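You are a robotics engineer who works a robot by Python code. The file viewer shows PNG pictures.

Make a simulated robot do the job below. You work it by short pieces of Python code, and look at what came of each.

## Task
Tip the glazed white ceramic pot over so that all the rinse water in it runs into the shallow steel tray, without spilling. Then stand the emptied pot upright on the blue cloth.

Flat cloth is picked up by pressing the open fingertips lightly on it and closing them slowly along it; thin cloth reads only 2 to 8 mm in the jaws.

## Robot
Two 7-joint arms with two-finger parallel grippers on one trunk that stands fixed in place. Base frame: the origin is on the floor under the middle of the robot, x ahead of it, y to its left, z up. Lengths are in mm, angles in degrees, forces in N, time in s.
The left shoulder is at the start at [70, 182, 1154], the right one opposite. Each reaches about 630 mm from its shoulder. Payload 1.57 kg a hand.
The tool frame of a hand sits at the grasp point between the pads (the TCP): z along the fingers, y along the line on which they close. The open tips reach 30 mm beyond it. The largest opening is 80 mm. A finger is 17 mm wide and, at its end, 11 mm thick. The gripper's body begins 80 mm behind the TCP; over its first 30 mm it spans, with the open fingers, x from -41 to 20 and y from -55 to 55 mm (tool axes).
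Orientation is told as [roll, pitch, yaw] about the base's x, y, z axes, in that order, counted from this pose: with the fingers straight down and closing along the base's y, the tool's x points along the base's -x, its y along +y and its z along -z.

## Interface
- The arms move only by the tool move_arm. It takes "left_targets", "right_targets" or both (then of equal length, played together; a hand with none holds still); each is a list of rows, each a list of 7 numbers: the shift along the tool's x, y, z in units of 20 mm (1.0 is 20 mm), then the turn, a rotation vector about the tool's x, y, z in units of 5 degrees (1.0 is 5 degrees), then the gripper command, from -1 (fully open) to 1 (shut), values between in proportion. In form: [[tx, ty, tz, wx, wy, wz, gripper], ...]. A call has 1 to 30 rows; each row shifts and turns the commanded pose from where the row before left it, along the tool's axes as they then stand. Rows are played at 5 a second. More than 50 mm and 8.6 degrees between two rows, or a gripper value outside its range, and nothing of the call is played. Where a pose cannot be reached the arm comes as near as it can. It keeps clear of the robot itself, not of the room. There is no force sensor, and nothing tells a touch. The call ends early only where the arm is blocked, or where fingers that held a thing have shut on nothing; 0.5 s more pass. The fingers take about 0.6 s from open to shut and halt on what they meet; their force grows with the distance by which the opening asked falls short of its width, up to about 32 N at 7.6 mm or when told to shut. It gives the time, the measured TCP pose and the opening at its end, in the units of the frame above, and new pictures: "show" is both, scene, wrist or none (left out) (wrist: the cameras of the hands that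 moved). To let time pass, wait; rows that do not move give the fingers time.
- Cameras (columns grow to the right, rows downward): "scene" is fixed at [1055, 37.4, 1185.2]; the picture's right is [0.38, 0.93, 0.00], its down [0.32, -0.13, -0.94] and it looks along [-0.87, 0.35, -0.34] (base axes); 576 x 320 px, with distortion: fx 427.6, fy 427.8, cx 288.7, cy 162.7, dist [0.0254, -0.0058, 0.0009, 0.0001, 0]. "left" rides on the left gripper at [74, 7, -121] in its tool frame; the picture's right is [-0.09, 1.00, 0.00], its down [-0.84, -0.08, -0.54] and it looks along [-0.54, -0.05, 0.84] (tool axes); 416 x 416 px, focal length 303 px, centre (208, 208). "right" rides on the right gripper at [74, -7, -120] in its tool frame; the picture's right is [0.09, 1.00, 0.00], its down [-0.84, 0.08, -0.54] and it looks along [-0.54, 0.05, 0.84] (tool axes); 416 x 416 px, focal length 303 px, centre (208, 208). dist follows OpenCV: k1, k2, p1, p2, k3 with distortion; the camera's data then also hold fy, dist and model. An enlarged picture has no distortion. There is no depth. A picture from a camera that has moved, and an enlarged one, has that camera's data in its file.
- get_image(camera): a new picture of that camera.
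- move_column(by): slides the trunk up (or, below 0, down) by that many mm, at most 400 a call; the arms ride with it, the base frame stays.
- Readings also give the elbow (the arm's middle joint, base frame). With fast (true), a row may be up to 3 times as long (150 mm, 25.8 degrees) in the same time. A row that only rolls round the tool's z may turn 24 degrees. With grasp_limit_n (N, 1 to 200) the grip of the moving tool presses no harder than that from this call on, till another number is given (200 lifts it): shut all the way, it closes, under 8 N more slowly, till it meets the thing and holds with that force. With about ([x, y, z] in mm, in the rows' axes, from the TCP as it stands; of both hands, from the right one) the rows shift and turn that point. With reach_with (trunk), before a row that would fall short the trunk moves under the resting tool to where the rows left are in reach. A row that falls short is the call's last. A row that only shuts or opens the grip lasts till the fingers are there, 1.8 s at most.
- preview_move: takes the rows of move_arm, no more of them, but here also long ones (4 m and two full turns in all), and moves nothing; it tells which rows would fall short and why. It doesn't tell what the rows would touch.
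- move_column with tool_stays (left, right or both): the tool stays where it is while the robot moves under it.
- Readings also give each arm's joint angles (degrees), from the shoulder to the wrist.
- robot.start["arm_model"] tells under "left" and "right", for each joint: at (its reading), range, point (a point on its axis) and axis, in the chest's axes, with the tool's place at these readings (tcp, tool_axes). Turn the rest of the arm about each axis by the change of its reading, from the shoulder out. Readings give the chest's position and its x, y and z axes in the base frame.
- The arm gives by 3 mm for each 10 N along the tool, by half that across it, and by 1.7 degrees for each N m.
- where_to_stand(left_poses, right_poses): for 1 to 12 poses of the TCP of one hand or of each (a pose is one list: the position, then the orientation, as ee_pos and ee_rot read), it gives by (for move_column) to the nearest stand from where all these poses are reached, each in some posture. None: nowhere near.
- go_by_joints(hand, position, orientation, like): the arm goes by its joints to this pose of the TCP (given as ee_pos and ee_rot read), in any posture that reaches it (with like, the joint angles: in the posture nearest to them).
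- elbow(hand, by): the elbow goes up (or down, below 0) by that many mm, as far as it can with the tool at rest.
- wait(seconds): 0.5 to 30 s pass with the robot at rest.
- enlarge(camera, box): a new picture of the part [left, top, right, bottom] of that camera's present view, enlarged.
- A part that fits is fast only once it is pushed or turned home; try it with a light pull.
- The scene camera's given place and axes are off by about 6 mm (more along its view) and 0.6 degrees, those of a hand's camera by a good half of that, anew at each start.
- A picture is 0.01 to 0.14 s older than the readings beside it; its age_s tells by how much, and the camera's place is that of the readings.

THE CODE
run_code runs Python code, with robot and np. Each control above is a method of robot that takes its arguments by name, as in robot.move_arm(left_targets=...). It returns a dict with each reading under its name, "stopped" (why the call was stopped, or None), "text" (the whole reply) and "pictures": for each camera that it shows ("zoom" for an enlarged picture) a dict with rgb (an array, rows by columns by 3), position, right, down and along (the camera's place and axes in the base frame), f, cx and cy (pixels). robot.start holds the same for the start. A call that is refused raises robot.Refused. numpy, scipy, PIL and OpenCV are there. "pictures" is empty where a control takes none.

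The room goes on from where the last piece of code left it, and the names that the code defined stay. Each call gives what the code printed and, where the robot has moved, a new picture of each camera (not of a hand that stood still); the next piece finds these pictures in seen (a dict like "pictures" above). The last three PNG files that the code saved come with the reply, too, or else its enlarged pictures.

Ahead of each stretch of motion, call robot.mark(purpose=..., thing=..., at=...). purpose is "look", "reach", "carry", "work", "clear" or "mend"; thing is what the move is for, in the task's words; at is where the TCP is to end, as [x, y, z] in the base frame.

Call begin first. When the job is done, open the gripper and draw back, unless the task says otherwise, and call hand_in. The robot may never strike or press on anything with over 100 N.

Request:
begin()

```text
The code runs in /workdir/runs/start0.
t: 0.0
left_ee_pos: [161.5, 453.6, 1041.0]
left_ee_rot: [0.0, 0.0, -0.2]
left_opening: 80.0
left_joint angles: [121.7, 16.5, 80.5, 102.1, 60.6, 83.5, 60.4]
left_elbow: [240.0, 263.0, 1263.1]
right_ee_pos: [278.5, 22.0, 1078.0]
right_ee_rot: [-0.1, 0.1, 0.1]
right_opening: 80.0
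right_joint angles: [106.7, 2.9, -71.8, 94.4, -71.2, 106.8, -83.0]
right_elbow: [276.3, -171.6, 1223.5]
trunk travel left (down, up): [-791.0, 149.0]
chest position: [2.4, 1.7, 1154.0]
chest axes: [[1.0, 0.0, -0.002], [0.0, 1.0, -0.0019], [0.002, 0.0019, 1.0]]
at 0 s; pictures: scene, right, left
```

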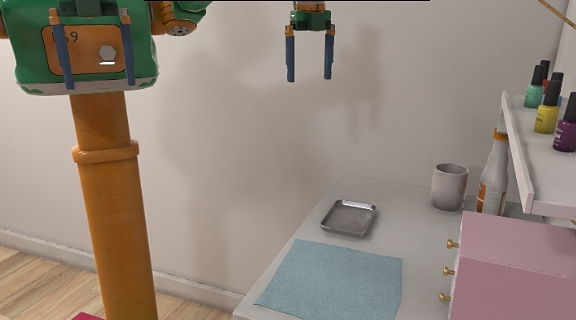

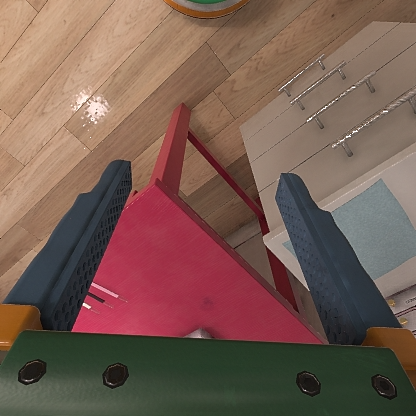

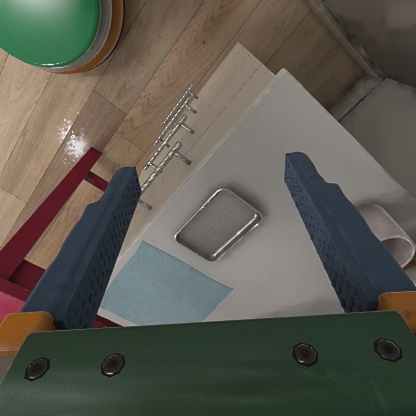

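```python
import numpy as np, cv2
from PIL import Image
print(robot.start.keys())
for k,p in robot.start['pictures'].items():
    print(k,{a:b for a,b in p.items() if a!='rgb'})
print(robot.start['arm_model'])
r=robot.enlarge(camera='scene',box=[400,120,540,230]); print(r['text']); z1=r['pictures']['zoom']
r=robot.enlarge(camera='scene',box=[230,170,430,320]); z2=r['pictures']['zoom']
r=robot.enlarge(camera='left',box=[316,180,416,280]); z3=r['pictures']['zoom']
print({a:b for a,b in z1.items() if a!='rgb'}, z1['rgb'].shape)
```

```text
dict_keys(['stopped', 'text', 't', 'left_ee_pos', 'left_ee_rot', 'left_opening', 'left_joint angles', 'left_elbow', 'right_ee_pos', 'right_ee_rot', 'right_opening', 'right_joint angles', 'right_elbow', 'trunk travel left (down, up)', 'chest position', 'chest axes', 'pictures', 'arm_model'])
scene {'position': array([1055. ,   37.4, 1185.2]), 'right': array([0.3752, 0.9269, 0.    ]), 'down': array([ 0.3197, -0.1294, -0.9387]), 'along': array([-0.8701,  0.3522, -0.3448]), 'f': 427.6, 'cx': 288.7, 'cy': 162.7, 'fy': 427.8, 'dist': array([ 0.0254, -0.0058,  0.0009,  0.0001,  0.    ]), 'model': 'radial', 'age_s': 0.037}
right {'position': array([ 204.6,   16.3, 1199.9]), 'right': array([-0.0927,  0.9957, -0.0012]), 'down': array([0.8372, 0.0786, 0.5412]), 'along': array([ 0.539 ,  0.0492, -0.8409]), 'f': 303.0, 'cx': 208.0, 'cy': 208.0, 'age_s': 0.044}
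left {'position': array([  86.8,  460.2, 1160. ]), 'right': array([0.0936, 0.9956, 0.001 ]), 'down': array([ 0.8369, -0.0792,  0.5417]), 'along': array([ 0.5393, -0.0499, -0.8406]), 'f': 303.0, 'cx': 208.0, 'cy': 208.0, 'age_s': 0.018}
{'left': {'at': [121.68, 16.52, 80.48, 102.11, 60.55, 83.47, 60.36], 'range': [[-66.0, 170.0], [-23.0, 147.0], [-147.0, 147.0], [2.0, 144.0], [-164.0, 164.0], [-115.0, 115.0], [-172.0, 172.0]], 'point': [[67.7, 127.6, 0.2], [67.7, 179.8, 0.3], [121.0, 198.4, 33.4], [238.3, 262.9, 110.6], [223.1, 329.3, 114.5], [156.0, 447.9, 99.2], [156.2, 448.2, 44.2]], 'axis': [[0.0, -1.0, -0.0019], [-0.5269, -0.0016, 0.8499], [-0.8148, -0.2835, -0.5057], [-0.4797, -0.1602, 0.8627], [0.4892, -0.865, 0.1114], [-0.8701, -0.4928, -0.0054], [-0.0036, -0.0046, 1.0]], 'slides': [False, False, False, False, False, False, False], 'tcp': [156.8, 448.9, -110.8], 'tool_axes': [[-1.0, 0.002, -0.0036], [0.002, 1.0, 0.0046], [0.0036, 0.0046, -1.0]]}, 'right': {'at': [106.7, 2.92, -71.8, 94.41, -71.15, 106.82, -83.0], 'range': [[-66.0, 170.0], [-23.0, 147.0], [-147.0, 147.0], [2.0, 144.0], [-164.0, 164.0], [-115.0, 115.0], [-172.0, 172.0]], 'point': [[67.7, -132.0, -0.3], [67.7, -184.2, -0.4], [130.3, -187.6, 18.5], [275.5, -174.2, 69.7], [289.2, -112.5, 95.5], [273.1, 17.6, 135.5], [273.2, 17.8, 80.5]], 'axis': [[0.0, -1.0, -0.0019], [0.2892, 0.0018, -0.9573], [0.956, -0.0514, 0.2888], [-0.29, -0.3136, 0.9042], [-0.1174, 0.9493, 0.2916], [-0.9926, -0.1218, -0.0033], [0.003, 0.0028, -1.0]], 'slides': [False, False, False, False, False, False, False], 'tcp': [273.7, 18.2, -74.5], 'tool_axes': [[-1.0, 0.0002, -0.003], [0.0002, 1.0, 0.0028], [0.003, 0.0028, -1.0]]}}
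2.92 times; it has an f, cx and cy of its own
{'position': array([1055. ,   37.4, 1185.2]), 'right': array([0.3752, 0.9269, 0.    ]), 'down': array([ 0.3197, -0.1294, -0.9387]), 'along': array([-0.8701,  0.3522, -0.3448]), 'f': 1246.9, 'cx': -237.4, 'cy': 124.3, 'age_s': 0.037} (320, 576, 3)
at 0 s; pictures: 002_zoom.png, 003_zoom.png, 004_zoom.png
```

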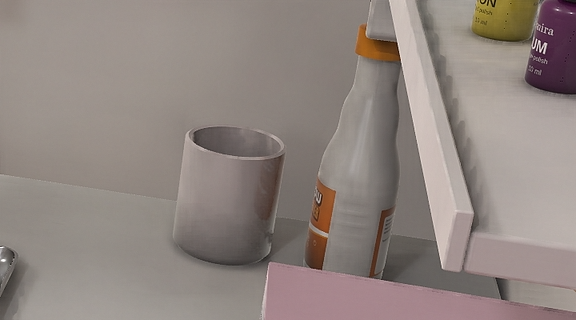

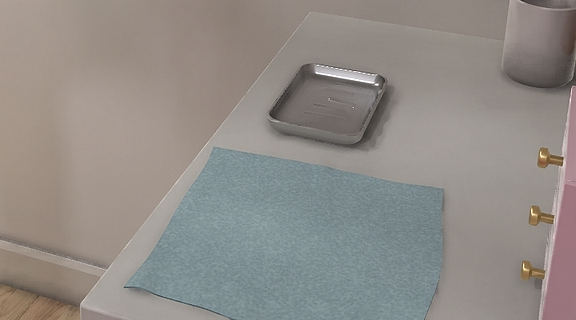

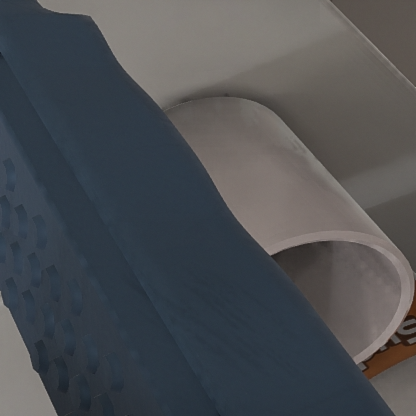

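```python
def ray(p,u,v):
    if 'dist' in p and p.get('dist') is not None:
        K=np.array([[p['f'],0,p['cx']],[0,p.get('fy',p['f']),p['cy']],[0,0,1]])
        x,y=cv2.undistortPoints(np.array([[[u,v]]],float),K,np.array(p['dist']))[0,0]
    else:
        x=(u-p['cx'])/p['f']; y=(v-p['cy'])/p['f']
    d=x*np.array(p['right'])+y*np.array(p['down'])+np.array(p['along'])
    return np.array(p['position'],float), d/np.linalg.norm(d)
def proj(p,X):
    d=np.atleast_2d(X)-np.array(p['position'])
    x=d@p['right']/(d@p['along']); y=d@p['down']/(d@p['along'])
    if 'dist' in p:
        k1,k2,p1,p2,k3=p['dist']; r2=x*x+y*y; s=1+k1*r2+k2*r2**2
        x,y=x*s+2*p1*x*y+p2*(r2+2*x*x), y*s+p1*(r2+2*y*y)+2*p2*x*y
    return np.stack([x*p['f']+p['cx'],y*p.get('fy',p['f'])+p['cy']],1)
def tri(*rs):
    A=np.zeros((3,3));b=np.zeros(3)
    for o,d in rs:
        M=np.eye(3)-np.outer(d,d);A+=M;b+=M@o
    X=np.linalg.solve(A,b)
    return X,[np.linalg.norm(np.cross(X-o,d)) for o,d in rs]
def onz(p,u,v,z):
    o,d=ray(p,u,v); return o+d*(z-o[2])/d[2]
def save(p,name,s=2):
    im=p['rgb'] if isinstance(p,dict) else p
    Image.fromarray(cv2.resize(np.asarray(im),None,fx=s,fy=s,interpolation=cv2.INTER_CUBIC)).save(name)
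S0=robot.start['pictures']
zl=robot.enlarge(camera='left',box=[90,160,280,350])['pictures']['zoom']
save(zl,'a.png'); save(z2,'b.png'); save(S0['scene'],'c.png',2.5)
```

```text
at 0 s; pictures: a.png, b.png, c.png
```

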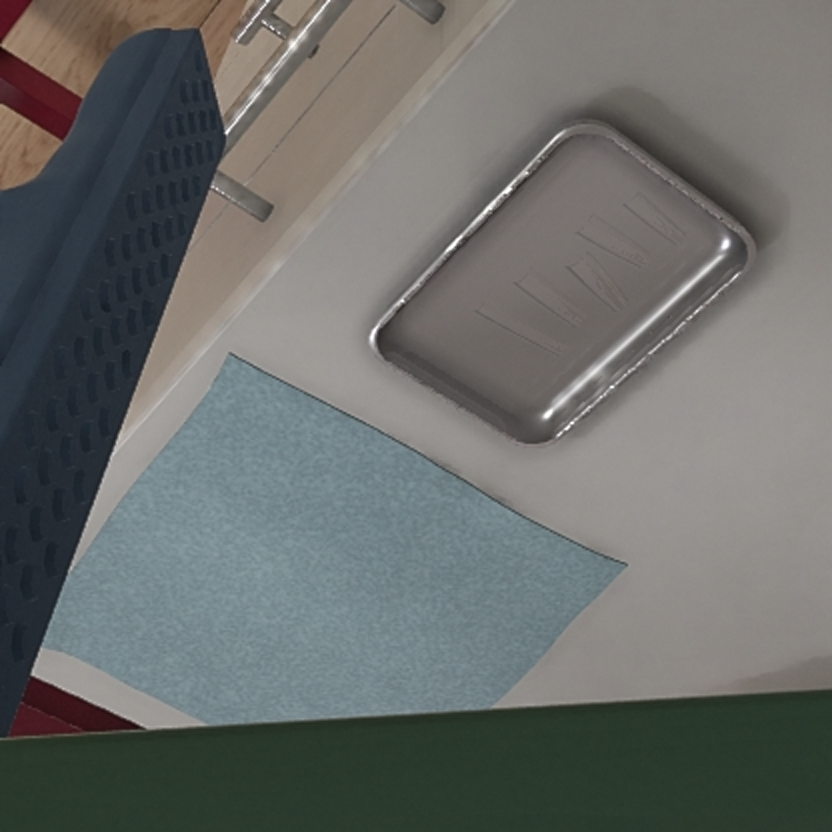

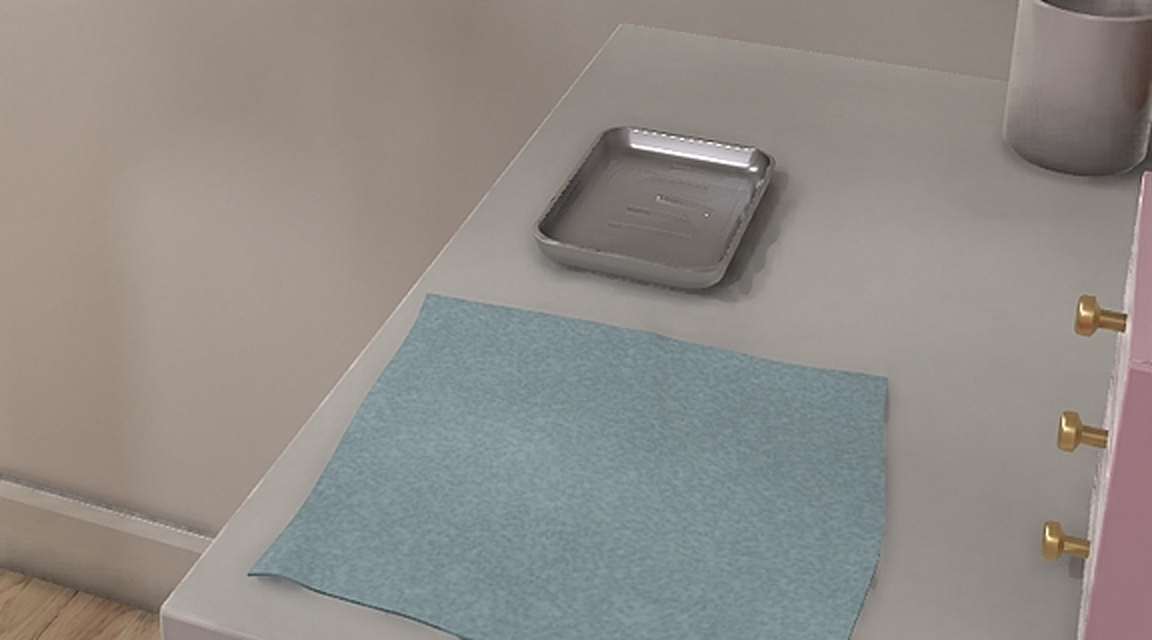

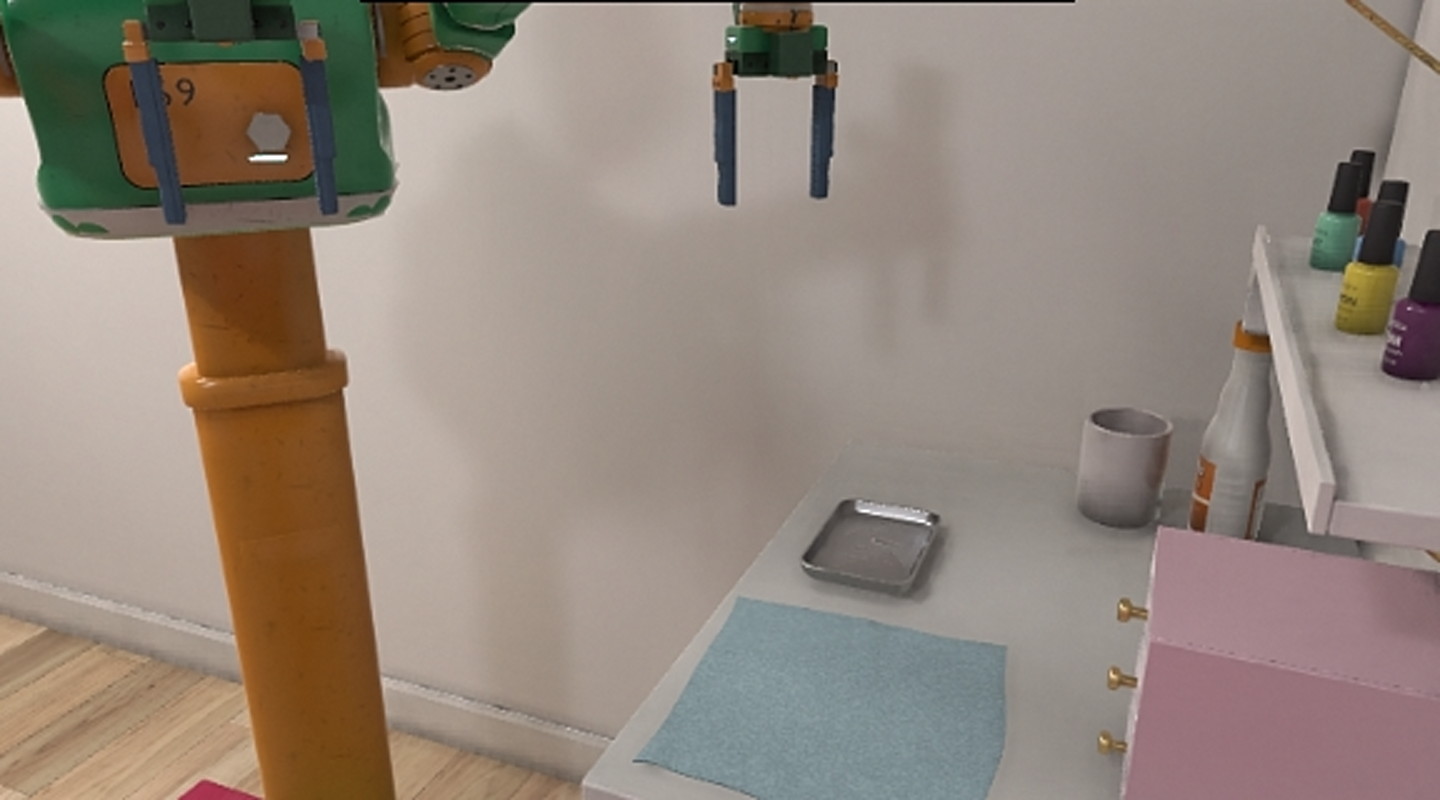

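```python
def r2(p,u,v,s=2): return ray(p,(u+.5)/s-.5,(v+.5)/s-.5)
print('cloth A',tri(r2(zl,230,353),r2(z2,427,294)))
print('cloth B',tri(r2(zl,627,564),r2(z2,888,378)))
print('corner',tri(ray(S0['left'],283,68),r2(z2,620,24)))
print('cloth C', tri(ray(S0['right'],281,244),r2(z2,248,574)))
print('cloth A r', tri(ray(S0['right'],381,179),r2(z2,427,294),r2(zl,230,353)))
print('counter corner near',tri(ray(S0['right'],263,236),r2(z2,162,607)))
for n,a,b in [('t1',(585,120),(613,127)),('t2',(756,250),(773,151)),('t3',(538,443),(716,270)),('t4',(370,343),(536,236))]:
    print(n,tri(r2(zl,*a),r2(z2,*b)))
zp=robot.enlarge(camera='scene',box=[415,155,490,218])['pictures']['zoom']
save(zp,'a.png'); save(z3,'b.png')
zr=robot.enlarge(camera='right',box=[250,150,416,330])['pictures']['zoom'];save(zr,'c.png')
```

```text
cloth A (array([392.65532106, 320.51730526, 765.819422  ]), [np.float64(1.8710445634625807), np.float64(1.871044563462684)])
cloth B (array([524.95086416, 467.95145146, 764.86899747]), [np.float64(1.5724091347404252), np.float64(1.5724091347403784)])
corner (array([150.23329795, 545.06346735, 771.5797692 ]), [np.float64(1.9507702526864552), np.float64(1.950770252686432)])
cloth C (array([547.88232564, 184.10510773, 767.59487095]), [np.float64(1.6276369533490425), np.float64(1.6276369533491033)])
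cloth A r (array([398.21603155, 317.23169828, 765.04261795]), [np.float64(5.5479177079662385), np.float64(4.049271244209978), np.float64(5.116425560184227)])
counter corner near (array([541.01245316, 152.84379459, 756.94540098]), [np.float64(3.573780311451982), np.float64(3.5737803114520603)])
t1 (array([296.85217691, 463.03713957, 781.50727335]), [np.float64(0.13073846003841125), np.float64(0.1307384600382297)])
t2 (array([354.35246826, 520.33655121, 782.3441078 ]), [np.float64(2.2378945943178117), np.float64(2.237894594317826)])
t3 (array([439.93123029, 436.67680322, 777.79437379]), [np.float64(1.3931911645659907), np.float64(1.3931911645659616)])
t4 (array([383.13634583, 377.85985317, 778.74896507]), [np.float64(0.8711092257791678), np.float64(0.8711092257792347)])
at 0 s; pictures: a.png, b.png, c.png
```

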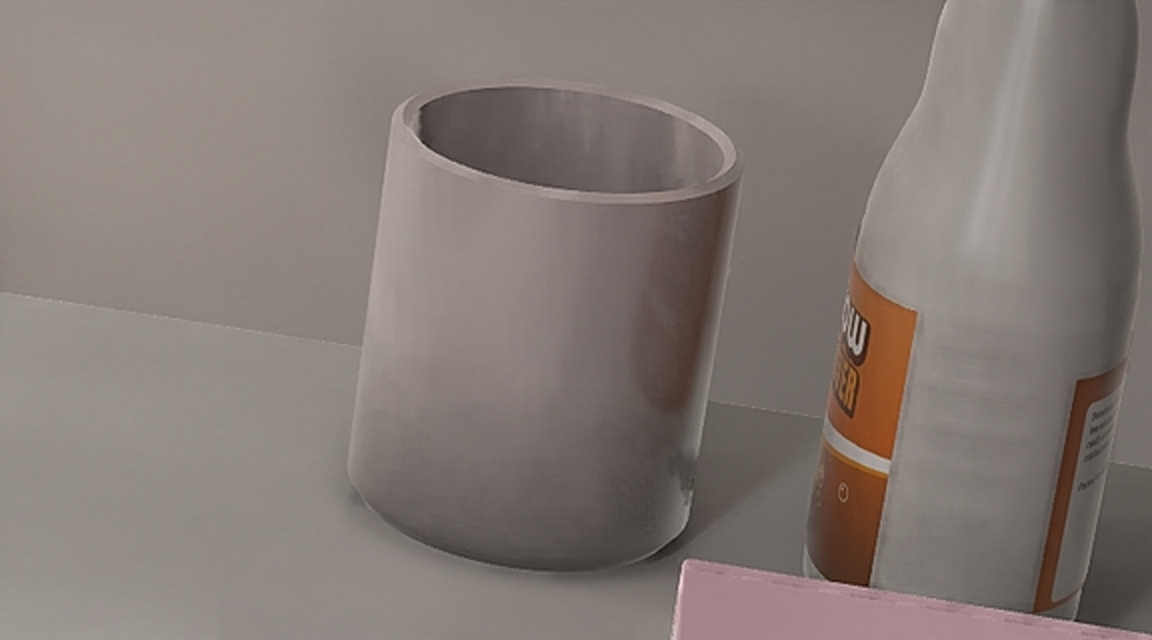

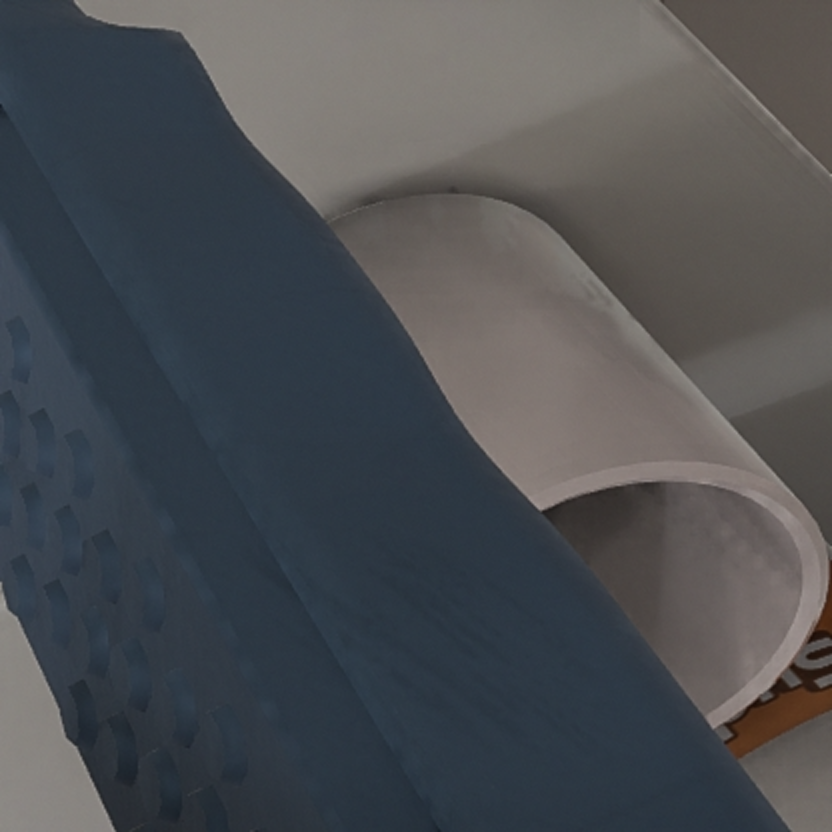

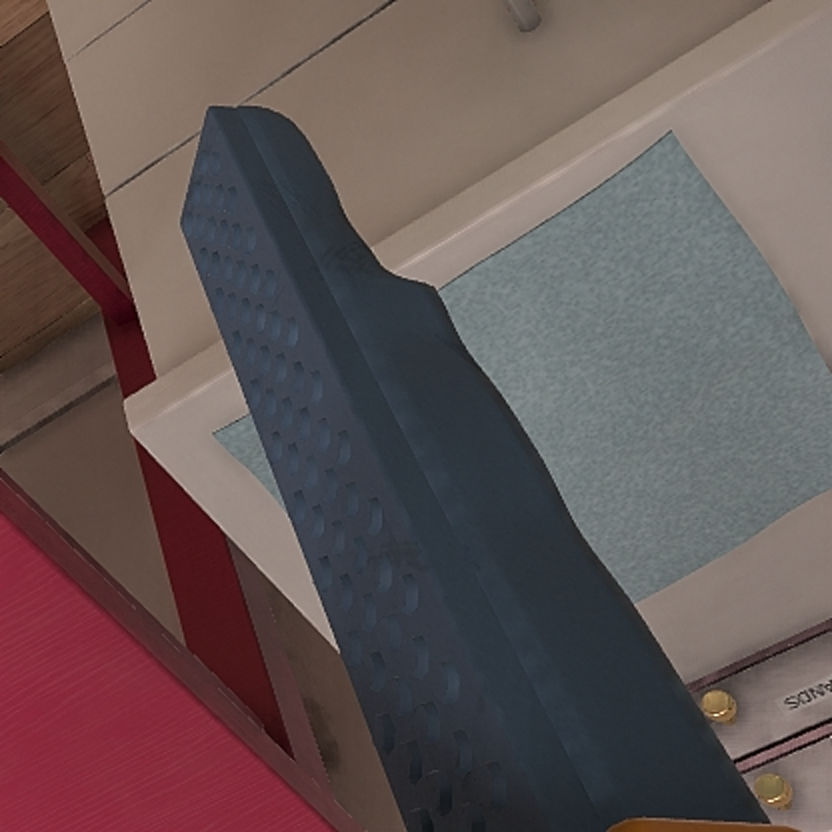

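```python
from scipy.optimize import least_squares
rimS=[(392,116),(410,98),(450,85),(520,79),(600,86),(680,108),(730,138),(742,162),(728,188),(690,201),(630,205),(560,198),(480,178),(420,150)]
rimL=[(545,492),(600,470),(670,461),(730,468),(785,495),(818,535),(828,580),(815,635),(785,680),(735,726)]
def rz(r,z): o,d=r; return o+d*(z-o[2])/d[2]
rs=[r2(zp,*a) for a in rimS]; rl=[r2(z3,*a) for a in rimL]
def f(x): return [np.linalg.norm(rz(r,x[2])[:2]-x[:2])-x[3] for r in rs+rl]
s=least_squares(f,[360,700,850,38]); print(s.x,np.round(s.fun,1))
for z in (845,850,855,860):
  for rr in (rs,rl):
    s=least_squares(lambda x:[np.linalg.norm(rz(r,z)[:2]-x[:2])-x[2] for r in rr],[360,700,38]);print(z,s.x,np.abs(s.fun).max())
botS=[(362,502),(400,533),(460,557),(520,569),(580,571),(635,561),(672,541)]
botL=[(335,218),(380,202),(440,194),(490,198),(530,211)]
for z in (762,765,768):
  for rr in ([r2(zp,*a) for a in botS],[r2(z3,*a) for a in botL]):
    s=least_squares(lambda x:[np.linalg.norm(rz(r,z)[:2]-x[:2])-x[2] for r in rr],[360,700,38]);print('bot',z,s.x,np.abs(s.fun).max())
sc=S0['scene']
for n,(u,v) in dict(bottleL=(1188,520),bottleR=(1257,535),edgeback=(1305,510)).items(): print(n,onz(sc,u/2.5,v/2.5,765))
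```

```text
[384.60908774 681.60879819 854.54591662  34.85794307] [-3.7 -2.4 -0.3  3.2  5.6  5.9  4.9  4.2  4.8  4.5  2.8 -0.2 -4.1 -5.8
  5.3  5.1  3.3  1.2 -1.8 -4.4 -6.3 -7.4 -7.7 -6.9]
845 [367.09375897 705.48781329  37.06060063] 1.9263167659210154
845 [391.14538472 680.99729609  36.01670556] 0.7130915396463209
850 [377.20408108 695.66876965  36.51591218] 1.8980068587680137
850 [386.3145056  677.49257711  35.44501182] 0.7017726254371084
855 [387.31440252 685.84972457  35.97122373] 1.8696954767333835
855 [381.48362647 673.98785812  34.87331808] 0.6904537171205476
860 [397.42472281 676.03068069  35.42653533] 1.841384174437188
860 [376.65274735 670.48313913  34.30162435] 0.6791348068900902
bot 762 [374.76085211 696.63041927  33.57117023] 0.5634393113178078
bot 762 [394.88110458 682.88000237  38.09889242] 0.09158742456428115
bot 765 [379.58296326 691.95723578  33.33318936] 0.5594451790714814
bot 765 [392.55888518 681.20150989  37.81171482] 0.09089706703301204
bot 768 [384.40507451 687.28405217  33.09520838] 0.5554510202823408
bot 768 [390.23666581 679.52301741  37.52453725] 0.09020670936415343
bottleL [416.76105085 739.22867541 765.        ]
bottleR [460.75240149 771.96285613 765.        ]
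edgeback [439.58325909 851.49085368 765.        ]
at 0 s; pictures: none, as the robot has not moved
```

```python
from scipy.spatial.transform import Rotation as Rot, Slerp
AM=robot.start['arm_model']['left']
at=np.array(AM['at']);rng=np.array(AM['range']);PT=np.array(AM['point']);AX=np.array(AM['axis']);AX/=np.linalg.norm(AX,axis=1)[:,None]
CH=np.array(robot.start['chest position']);CA=np.array(robot.start['chest axes']).T
def fk(q,dz=0,full=False):
    R=np.eye(3);t=np.zeros(3);pts=[]
    for i in range(7):
        pts.append(R@PT[i]+t)
        Ri=Rot.from_rotvec(AX[i]*np.radians(q[i]-at[i])).as_matrix()
        t=t+R@(PT[i]-Ri@PT[i]);R=R@Ri
    p=CA@(R@np.array(AM['tcp'])+t)+CH+[0,0,dz];Rt=CA@R@np.array(AM['tool_axes']).T
    if full: return p,Rt,np.array([CA@x+CH+[0,0,dz] for x in pts])
    return p,Rt
R0=np.diag([-1.,1,-1])
def rpy2R(r): return Rot.from_euler('xyz',r,degrees=True).as_matrix()@R0
def R2rpy(R): return Rot.from_matrix(R@R0.T).as_euler('xyz',degrees=True)
np.set_printoptions(precision=2,suppress=True,linewidth=160)
print(fk(at));print(fk(np.zeros(7),full=True));print(fk([0,0,0,90,0,0,0],full=True))
def side(az,p,up=True):
    a,p=np.radians([az,p]);z=np.array([np.cos(a)*np.cos(p),np.sin(a)*np.cos(p),-np.sin(p)])
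    x=np.array([np.cos(a)*np.sin(p),np.sin(a)*np.sin(p),np.cos(p)])*(1 if up else -1)
    return np.stack([x,np.cross(z,x),z],1)
def ik(p,R,q0,dz=0,w=0.02):
    def f(q):
        pp,RR=fk(q,dz)
        return np.r_[pp-p,200*Rot.from_matrix(RR@R.T).as_rotvec(),w*(q-q0)]
    s=least_squares(f,np.clip(q0,rng[:,0]+3.1,rng[:,1]-3.1),bounds=(rng[:,0]+3,rng[:,1]-3))
    return s.x,np.linalg.norm(s.fun[:6])
G=np.array([383,677,815.])
for up in (True,False):
  for p in (15,25,35):
    R=side(55,p,up)
    print(up,p,R2rpy(R),robot.where_to_stand(left_poses=[list(G)+list(R2rpy(R))])['text'])
    for dz in (-100,-200,-300):
        print('   ',dz,*ik(G,R,np.array([70,60,40,60,0,0,0.]),dz))
```

```text
(array([ 158.98,  450.39, 1042.03]), array([[-1.,  0.,  0.],
       [ 0.,  1.,  0.],
       [-0.,  0., -1.]]))
(array([ 70.12, 181.59, 523.91]), array([[-1.,  0.,  0.],
       [ 0.,  1.,  0.],
       [-0.,  0., -1.]]), array([[  70.1 ,  129.3 , 1153.82],
       [  70.1 ,  181.5 , 1153.82],
       [  70.12,  181.56, 1088.38],
       [  92.5 ,  181.58,  935.48],
       [  70.08,  181.56,  871.04],
       [  70.1 ,  181.56,  733.92],
       [  70.07,  181.59,  678.92]]))
(array([504.07, 181.55, 913.1 ]), array([[ 0.,  0.,  1.],
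       [ 0.,  1., -0.],
       [-1.,  0.,  0.]]), array([[  70.1 ,  129.3 , 1153.82],
       [  70.1 ,  181.5 , 1153.82],
       [  70.12,  181.56, 1088.38],
       [  92.5 ,  181.58,  935.48],
       [ 156.94,  181.56,  913.06],
       [ 294.07,  181.54,  913.08],
       [ 349.07,  181.56,  913.04]]))
True 15 [   0.   75. -125.] by: -300.0
    -100 [ 49.35  44.96 104.74  12.47  58.97 -12.99  49.57] 3.222780235778051
    -200 [ 94.81  37.91 125.01  55.38  -8.77 -30.83  60.28] 0.01858483411133322
    -300 [134.98  42.92 132.67  61.53 -25.11 -17.31  33.79] 0.03410611540908366
True 25 [   0.   65. -125.] by: -200.0
    -100 [ 57.2   47.11 109.22  13.73 -17.75 -11.94 114.54] 1.245106924719625
    -200 [115.21  49.57 144.    50.39 -39.99 -12.95  52.71] 0.10046232418918591
    -300 [141.85  48.78 142.46  50.34   7.05   6.26 -13.24] 0.028527112256684153
True 35 [   0.   55. -125.] by: None
    -100 [ 68.19  51.59 138.65  12.02  88.9   17.11 -31.43] 8.108692114473484
    -200 [111.06  51.63 144.    33.96  46.53  17.99 -31.18] 0.0502379397822404
    -300 [115.78  50.35 111.44  15.32  57.95  41.63 -14.58] 0.08396093658219227
False 15 [ -0. -75.  55.] by: -300.0
    -100 [38.17 48.92 20.87 12.36  2.26  4.68 17.99] 3.2268503874104533
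    -200 [ 31.91  42.19  45.89  55.38   7.79 -31.61  -6.7 ] 0.01262008972575603
    -300 [ 47.48  47.75  40.2   61.52   3.16 -49.73  -8.26] 0.012111022736538548
False 25 [  0. -65.  55.] by: -200.0
    -100 [ 45.51  49.77  38.02  12.79  17.95 -11.53 -20.41] 1.2044872168448137
    -200 [ 41.93  45.75  43.66  50.33   3.3  -44.3   -8.25] 0.011833014801557868
    -300 [ 62.47  51.73  32.03  50.35  -1.63 -58.61  -8.83] 0.00991197099058813
False 35 [ -0. -55.  55.] by: None
    -100 [ 52.67  51.67  39.84  12.24   0.71 -24.67 -11.  ] 8.108572513536854
    -200 [ 58.87  51.81  35.42  34.01  -2.56 -50.32  -8.6 ] 0.007067296121503296
    -300 [ 97.03  55.18  19.76  16.48 -19.14 -54.28  -9.12] 0.19412182313417578
at 0 s; pictures: scene
```

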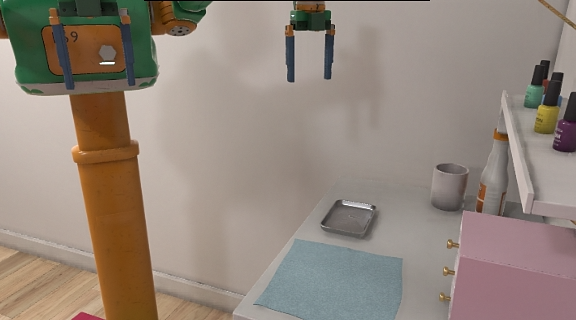

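```python
print('pink corner',tri(ray(S0['right'],157,181),ray(sc,203/2.5,781/2.5)))
for z in (700,750,800,850): print(z,onz(S0['right'],200,330,z), proj(sc,onz(S0['right'],200,330,z)))
# finger tips as a check of the scene camera
for h in ('left','right'):
    P=np.array(robot.start[h+'_ee_pos']);R=rpy2R(robot.start[h+'_ee_rot'])
    print(h,proj(sc,np.array([P+R@[0,s*45,30] for s in (-1,1)]))*2.5)
E=np.array([1,-1,0])/2**.5;N=np.array([1,1,0])/2**.5;Z=np.array([0,0,1.])
TR=np.array([368,450,765.])
def pourpose(t,az,p,lip,hg=48,H=90,Rr=35):
    a=np.radians(az);ax=np.array([np.cos(a),np.sin(a),0]);d=np.cross(ax,Z)
    Q=Rot.from_rotvec(ax*np.radians(t)).as_matrix()
    return lip-Q@(d*Rr+Z*(H-hg)),Q@side(az,p)
def lin(P0,Ra,P1,Rb,n):
    sl=Slerp([0,1],Rot.from_matrix([Ra,Rb]))
    return [(P0+(P1-P0)*s,sl(s).as_matrix()) for s in np.linspace(0,1,n+1)[1:]]
for dz in (-150,-200):
  for p in (15,22):
    print('dz',dz,'p',p)
    q=at.copy();P,R=fk(q,dz)
    keys=[('pre',G-110*side(52,p)[:,2],side(52,p)),('g',G,side(52,p)),('lift',G+40*Z,side(52,p))]
    for t,lz in ((0,135),(30,100),(60,60),(90,45),(120,40)): keys.append((t,*pourpose(t,45,p,TR+Z*lz-10*E)))
    keys.append(('back',np.array([450,390,870.]),side(35,p)))
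    keys.append(('cloth',np.array([536,326,815.]),side(25,p)))
    for n,P1,R1 in keys:
        for a,b in lin(P,R,P1,R1,12): q,e=ik(a,b,q,dz)
        P,R=P1,R1
        pts=fk(q,dz,True)[2]
        print(n,q.round(),round(e,1),'elbow',pts[3].round(),'wrist',pts[5].round())
zt=robot.enlarge(camera='right',box=[60,170,330,350])['pictures']['zoom'];save(zt,'a.png')
```

```text
pink corner (array([447.1 , -49.63, 751.38]), [np.float64(2.6310848148174464), np.float64(2.6310848148174455)])
700 [909.59  60.08 700.  ] [[239.87 755.88]]
750 [839.08  55.7  750.  ] [[207.53 590.76]]
800 [768.57  51.32 800.  ] [[182.84 463.36]]
850 [698.05  46.94 850.  ] [[163.21 362.88]]
left [[731.43 218.7 ]
 [820.52 212.22]]
right [[189.3  235.71]
 [335.66 226.56]]
dz -150 p 15
pre [ 139.   52.  133.  101.  161.   60. -169.] 10.0 elbow [ 162.  363. 1086.] wrist [183. 442. 900.]
g [  87.   49.  144.   40.  161.   29. -125.] 12.5 elbow [201. 356. 978.] wrist [254. 527. 882.]
lift [ 104.   50.  144.   52.  161.   30. -140.] 3.0 elbow [ 202.  357. 1019.] wrist [256. 520. 912.]
0 [ 139.   37.  134.  129.  161.   78. -169.] 21.7 elbow [ 190.  326. 1118.] wrist [173. 360. 918.]
30 [ 122.   21.  124.  127.  161.   76. -169.] 50.9 elbow [ 243.  277. 1099.] wrist [170. 375. 937.]
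60 [ -0.  -5.  46. 122. 159.  37. -46.] 0.0 elbow [ 85. 180. 785.] wrist [213. 318. 861.]
90 [ -1.  -6.  41. 118. 138.  29. -56.] 0.0 elbow [ 83. 174. 785.] wrist [226. 305. 845.]
120 [ -1.  -7.  38. 114. 115.  21. -64.] 0.0 elbow [ 84. 168. 785.] wrist [237. 294. 829.]
back [ 11.  11.  16. 120. 161.  62.  20.] 9.0 elbow [131. 228. 798.] wrist [289. 264. 920.]
cloth [ 18.  17.  -2.  95. 159.  46.  37.] 0.0 elbow [158. 244. 813.] wrist [352. 240. 869.]
dz -150 p 22
pre [ 125.   33.  125.  101.  161.   52. -141.] 2.1 elbow [ 220.  316. 1092.] wrist [199. 445. 937.]
g [  91.   49.  144.   42.  154.   24. -122.] 0.0 elbow [205. 354. 989.] wrist [263. 524. 894.]
lift [ 106.   47.  137.   50.  146.   24. -120.] 0.0 elbow [ 207.  352. 1026.] wrist [263. 524. 934.]
0 [ 131.   19.  128.  129.  161.   67. -148.] 16.6 elbow [ 230.  271. 1125.] wrist [188. 361. 948.]
30 [ -3.  12.  36. 127. 161.  66.  -6.] 10.3 elbow [ 77. 241. 793.] wrist [224. 319. 909.]
60 [-10.  17.  27. 121. 144.  62. -12.] 0.0 elbow [ 53. 255. 798.] wrist [233. 309. 874.]
90 [-11.  21.  16. 115. 124.  63. -20.] 0.0 elbow [ 53. 266. 802.] wrist [249. 293. 845.]
120 [-11.  26.   7. 108. 109.  65. -32.] 0.0 elbow [ 56. 279. 808.] wrist [258. 285. 817.]
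back [ 38. -20.  45. 120. 161.  65. -28.] 5.4 elbow [212. 122. 847.] wrist [295. 274. 952.]
cloth [ 29. -11.  27.  95. 161.  48.  -5.] 4.5 elbow [193. 150. 825.] wrist [362. 238. 894.]
dz -200 p 15
pre [ 146.   40.  125.  106.  161.   55. -163.] 6.4 elbow [ 168.  337. 1074.] wrist [187. 439. 900.]
g [ 109.   50.  144.   54.  161.   30. -144.] 1.1 elbow [199. 357. 979.] wrist [257. 518. 870.]
lift [ 122.   48.  138.   59.  156.   27. -145.] 0.0 elbow [ 193.  354. 1011.] wrist [258. 517. 909.]
0 [ 142.   19.  125.  134.  161.   70. -155.] 16.4 elbow [ 204.  269. 1104.] wrist [180. 354. 922.]
30 [ 131.   12.  119.  133.  161.   70. -169.] 36.7 elbow [ 235.  247. 1083.] wrist [176. 361. 926.]
60 [-21.  34.  29. 130. 156.  69.  -4.] 0.0 elbow [ 25. 313. 784.] wrist [213. 318. 861.]
90 [-22.  43.  19. 127. 143.  74. -17.] 0.0 elbow [ 30. 335. 802.] wrist [226. 305. 845.]
120 [-21.  51.   7. 124. 134.  80. -34.] 0.0 elbow [ 44. 354. 821.] wrist [237. 294. 829.]
back [ 41. -20.  43. 124. 161.  65. -29.] 5.9 elbow [221. 121. 806.] wrist [288. 268. 928.]
cloth [ 26.  -1.  15. 101. 161.  51.   8.] 4.4 elbow [186. 183. 768.] wrist [354. 235. 869.]
dz -200 p 22
pre [ 85.  14.  92. 104. 161.  68. -80.] 0.0 elbow [276. 255. 934.] wrist [200. 443. 935.]
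g [ 80.  35.  99.  52. 158.  37. -73.] 0.0 elbow [233. 325. 922.] wrist [263. 524. 894.]
lift [ 88.  34.  94.  55. 150.  41. -68.] 0.0 elbow [238. 323. 945.] wrist [263. 524. 934.]
0 [ 98.  -9. 101. 133. 161.  74. -98.] 0.0 elbow [287. 167. 982.] wrist [199. 344. 937.]
30 [ 45. -12.  64. 132. 161.  69. -67.] 7.1 elbow [232. 156. 808.] wrist [222. 325. 920.]
60 [ 14.  -3.  44. 129. 152.  57. -54.] 0.0 elbow [137. 186. 745.] wrist [233. 309. 874.]
90 [  7.  -2.  35. 124. 132.  45. -60.] 0.0 elbow [115. 185. 739.] wrist [249. 293. 845.]
120 [  2.  -0.  29. 118. 112.  37. -64.] 0.0 elbow [ 97. 192. 736.] wrist [258. 285. 817.]
back [ 50. -20.  47. 123. 157.  74. -35.] 0.0 elbow [241. 122. 829.] wrist [291. 278. 949.]
cloth [ 42. -20.  38. 101. 160.  56. -23.] 0.0 elbow [223. 120. 809.] wrist [360. 244. 894.]
at 0 s; pictures: a.png
```

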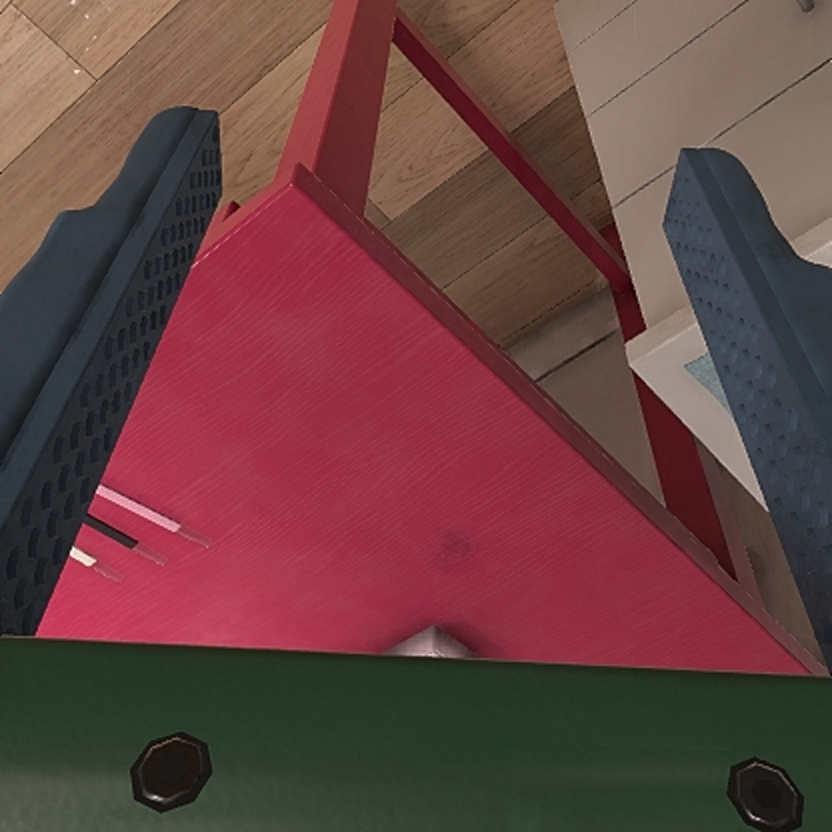

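```python
def mkrows(P,R,poses,g):
    rows=[]
    gs=g if hasattr(g,'__len__') else [g]*len(poses)
    for (P1,R1),gg in zip(poses,gs):
        rows.append([float(x) for x in np.r_[R.T@(P1-P)/20,np.degrees(Rot.from_matrix(R.T@R1).as_rotvec())/5,gg]]);P,R=P1,R1
    return rows
PS=np.array(robot.start['left_ee_pos']);RS=rpy2R(robot.start['left_ee_rot'])
def plan(p,ag,ap,ac):
    keys=[(G-110*side(ag,p)[:,2],side(ag,p)),(G,side(ag,p)),(G+30*Z,side(ag,p))]
    for t,lz in ((0,135),(30,100),(60,60),(90,45),(120,40),(60,90)): keys.append(pourpose(t,ap,p,TR+Z*lz-10*E))
    keys.append((np.array([536,326,850.]),side(ac,p)))
    keys.append((np.array([536,326,815.]),side(ac,p)))
    keys.append((np.array([536,326,815.])-100*side(ac,p)[:,2],side(ac,p)))
    return keys
first=True
for dz,p,ag,ap,ac in [(-200,22,55,45,25),(-200,22,62,60,45),(-250,22,60,55,40),(-150,20,62,60,45),(-300,20,60,55,35)]:
    r=robot.preview_move(left_targets=mkrows(PS,RS,[(a-dz*Z,b) for a,b in plan(p,ag,ap,ac)],-1))
    print(dz,p,ag,ap,ac,r['text'])
    if first: print(r.keys());first=False
```

```text
-200 22 55 45 25 left hand would fall short: row 7, 12 (row 7: the arm would meet the other arm; short by 6.0 mm and 11.0 degrees; another posture of the arm reaches the last pose; with reach_with the robot looks for a place from which the rows are in reach)
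dict_keys(['stopped', 'text', 'left hand would fall short', 'pictures'])
-200 22 62 60 45 every row is in reach
-250 22 60 55 40 every row is in reach
-150 20 62 60 45 left hand would fall short: row 10, 11, 12 (row 10: the arm would meet the robot's body; short by 139.0 mm and 31.0 degrees; another posture of the arm reaches the last pose; with reach_with the robot looks for a place from which the rows are in reach)
-300 20 60 55 35 every row is in reach
at 0 s; pictures: scene
```

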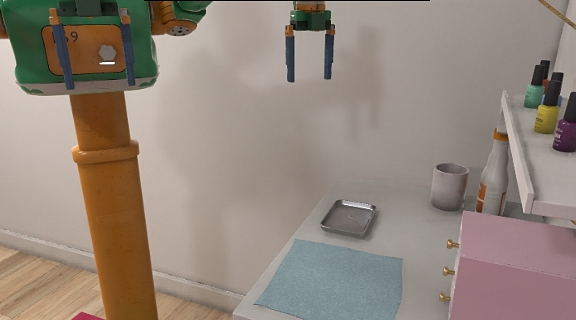

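```python
for dz in (-220,-250,-280):
  for p,ag,ap,ac in [(20,58,48,35),(20,58,55,45),(20,58,60,35),(17,58,52,40),(24,58,52,40)]:
    r=robot.preview_move(left_targets=mkrows(PS,RS,[(a-dz*Z,b) for a,b in plan(p,ag,ap,ac)],-1))
    print(dz,p,ag,ap,ac,r['text'][:150])
```

```text
-220 20 58 48 35 every row is in reach
-220 20 58 55 45 every row is in reach
-220 20 58 60 35 every row is in reach
-220 17 58 52 40 left hand would fall short: row 8, 10, 11, 12 (row 8: the arm would meet the other arm; short by 22.0 mm and 27.0 degrees; another posture of the arm 
-220 24 58 52 40 every row is in reach
-250 20 58 48 35 every row is in reach
-250 20 58 55 45 every row is in reach
-250 20 58 60 35 every row is in reach
-250 17 58 52 40 every row is in reach
-250 24 58 52 40 every row is in reach
-280 20 58 48 35 every row is in reach
-280 20 58 55 45 every row is in reach
-280 20 58 60 35 every row is in reach
-280 17 58 52 40 every row is in reach
-280 24 58 52 40 every row is in reach
at 0 s; pictures: scene
```

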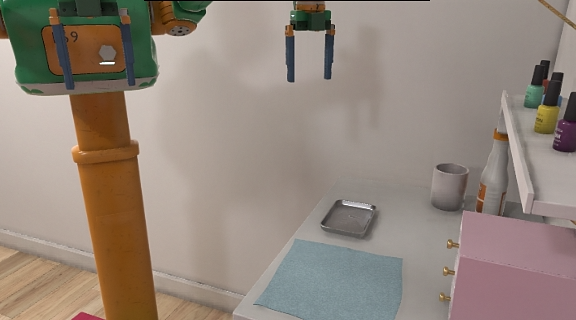

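```python
cur={'P':PS,'R':RS,'r':robot.start}
def upd(r):
    cur['P']=np.array(r['left_ee_pos']);cur['R']=rpy2R(r['left_ee_rot']);cur['r']=r
    print({k:r[k] for k in ('t','stopped','left_ee_pos','left_ee_rot','left_opening','left_joint angles','left_elbow','chest position') if k in r})
    return r
def ease(n,k=0.2):
    t=(np.arange(n)+.5)/n;v=np.minimum(1,np.minimum(t,1-t)/k);return np.cumsum(v)/v.sum()
def seg(P0,Ra,P1,Rb,n,k=0.2):
    sl=Slerp([0,1],Rot.from_matrix([Ra,Rb]))
    return [(P0+(P1-P0)*s,sl(min(s,1)).as_matrix()) for s in ease(n,k)]
def play(poses,g,**kw):
    return upd(robot.move_arm(left_targets=mkrows(cur['P'],cur['R'],poses,g),**kw))
PIT=21;AG=58;RG=side(AG,PIT)
PRE=G-100*RG[:,2]
robot.mark(purpose='reach',thing='glazed white ceramic pot',at=[float(x) for x in G])
r=play(seg(PS,RS,PRE+260*Z,RG,20,0.15),-1)
```

```text
{'t': 4.9, 'stopped': None, 'left_ee_pos': [331.9, 595.3, 1109.9], 'left_ee_rot': [0.1, 68.9, -121.8], 'left_opening': 80.0, 'left_joint angles': [98.1, 7.3, 86.9, 104.6, 146.4, 56.7, -75.4], 'left_elbow': [280.0, 233.0, 1184.5], 'chest position': [3.0, 3.1, 1153.6]}
at 5 s; pictures: scene, left
```

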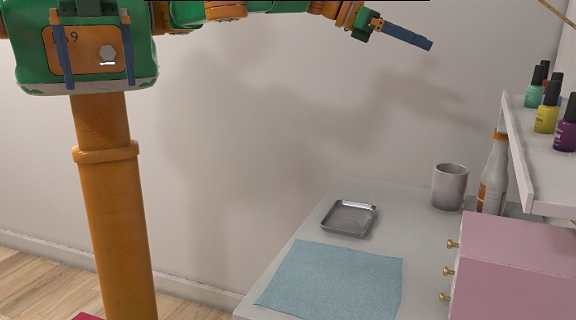

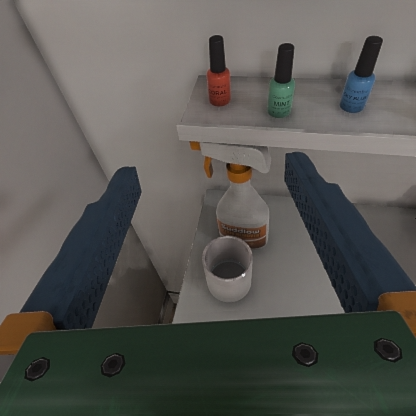

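```python
L1=seen['left'];S1=seen['scene']
za=robot.enlarge(camera='left',box=[190,230,266,306])['pictures']['zoom'];save(za,'a.png')
save(L1,'b.png')
print('shelf corner',tri(ray(L1,177,125),ray(sc,1257/2.5,229/2.5)))
```

```text
shelf corner (array([ 400.08,  774.74, 1012.76]), [np.float64(5.595205673610961), np.float64(5.595205673611064)])
at 5 s; pictures: a.png, b.png
```

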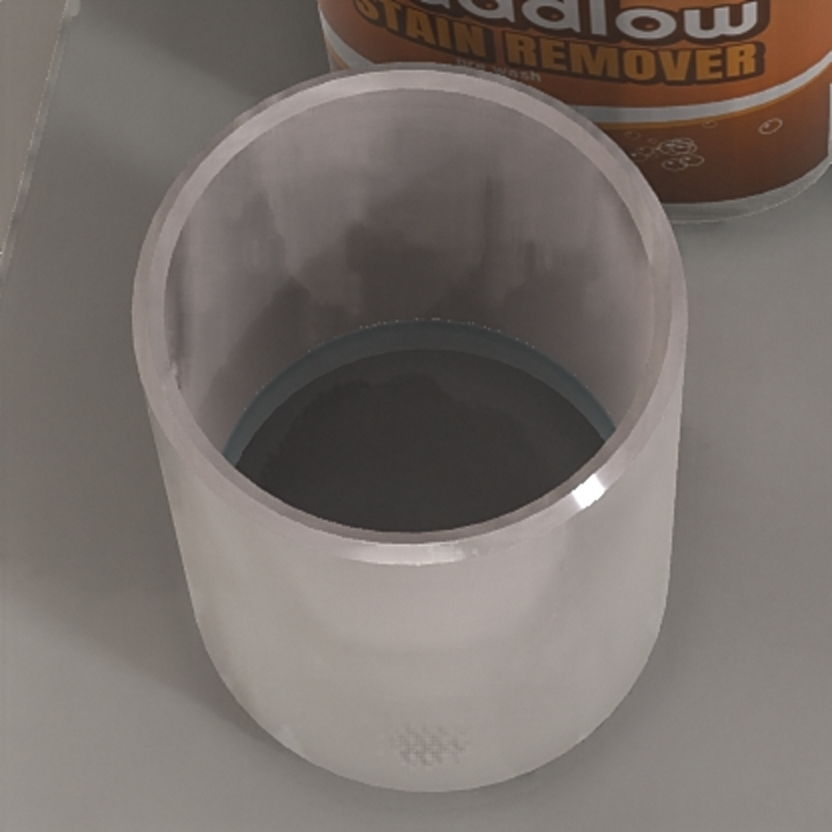

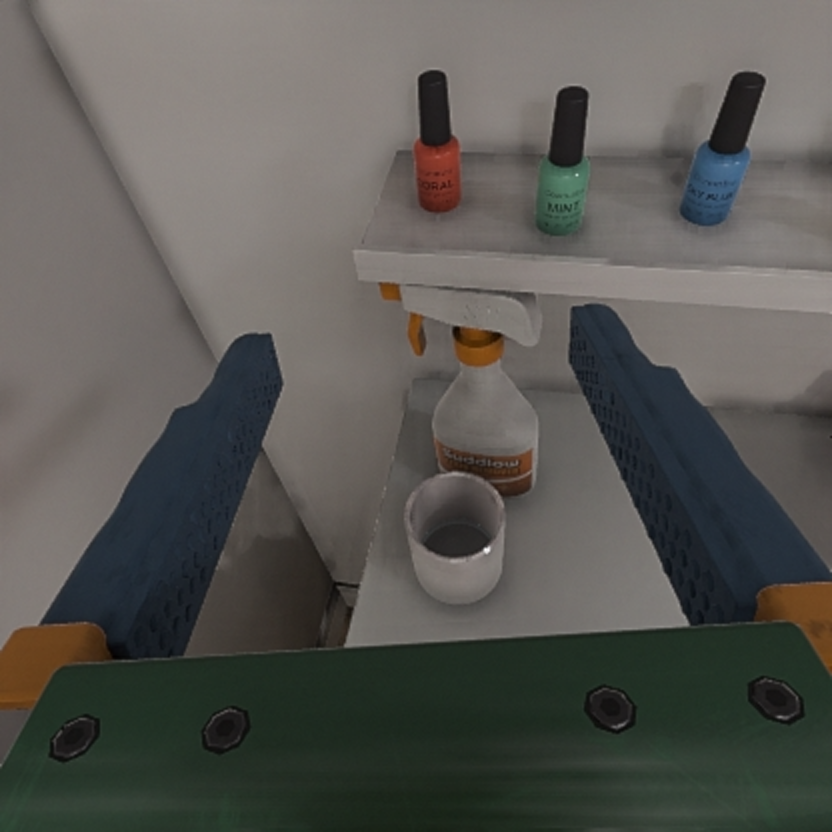

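```python
rimA=[(133,305),(145,235),(190,160),(250,108),(330,73),(410,64),(490,74),(580,114),(645,180),(680,250),(688,315),(668,410),(605,493),(520,546),(420,564),(320,548),(230,500),(160,410)]
ra=[r2(za,*a) for a in rimA]
s=least_squares(lambda x:[np.linalg.norm(rz(r,x[2])[:2]-x[:2])-x[3] for r in ra+rl],[383,677,855,35]);print(s.x,s.fun.round(1))
for z in (845,850,855,860):
    s=least_squares(lambda x:[np.linalg.norm(rz(r,z)[:2]-x[:2])-x[2] for r in ra],[383,677,35]);print(z,s.x,np.abs(s.fun).max())
r=upd(robot.move_column(by=-260))
```

```text
[391.45 679.73 844.95  35.32] [-1.7 -1.6 -1.8 -1.7 -1.6 -1.6 -1.2 -0.6 -0.3  0.2  0.3  0.6  0.5  0.4 -0.2 -0.9 -1.4 -2.1 -0.3  1.   1.6  1.8  1.6  1.6  1.8  1.9  1.9  1.8]
845 [392.01 678.61  34.49] 0.5317324332523441
850 [390.68 676.48  34.03] 0.5246558735545719
855 [389.35 674.35  33.57] 0.5175793146863512
860 [388.02 672.22  33.11] 0.5105027563941746
{'t': 8.8, 'stopped': None, 'left_ee_pos': [332.6, 595.9, 850.9], 'left_ee_rot': [0.2, 68.8, -121.6], 'left_opening': 80.0, 'left_joint angles': [98.0, 7.4, 86.9, 104.4, 146.5, 56.5, -75.3], 'left_elbow': [284.0, 232.5, 925.4], 'chest position': [2.7, 2.2, 894.7]}
at 9 s; pictures: scene, right, left
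```

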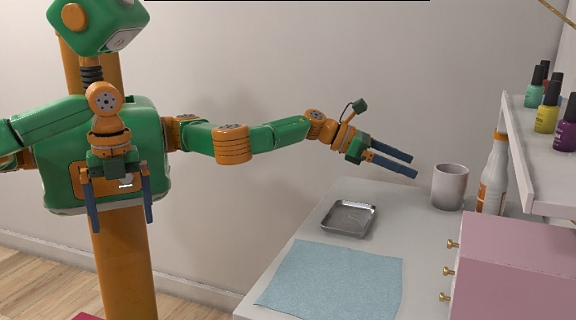

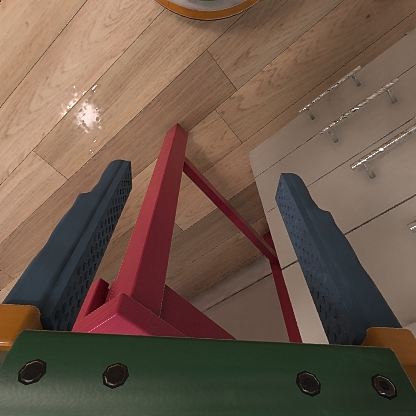

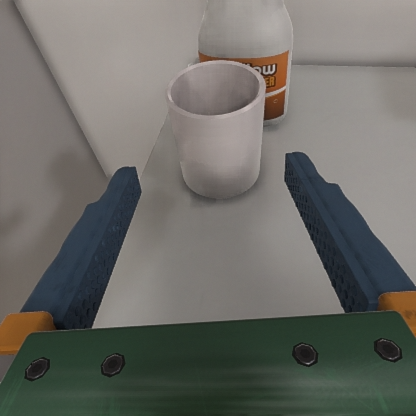

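```python
L2=seen['left'];S2=seen['scene']
zb=robot.enlarge(camera='left',box=[118,40,308,230])['pictures']['zoom'];save(zb,'a.png',2.5)
zs=robot.enlarge(camera='scene',box=[300,90,500,240])['pictures']['zoom'];save(zs,'b.png')
```

```text
at 9 s; pictures: a.png, b.png
```

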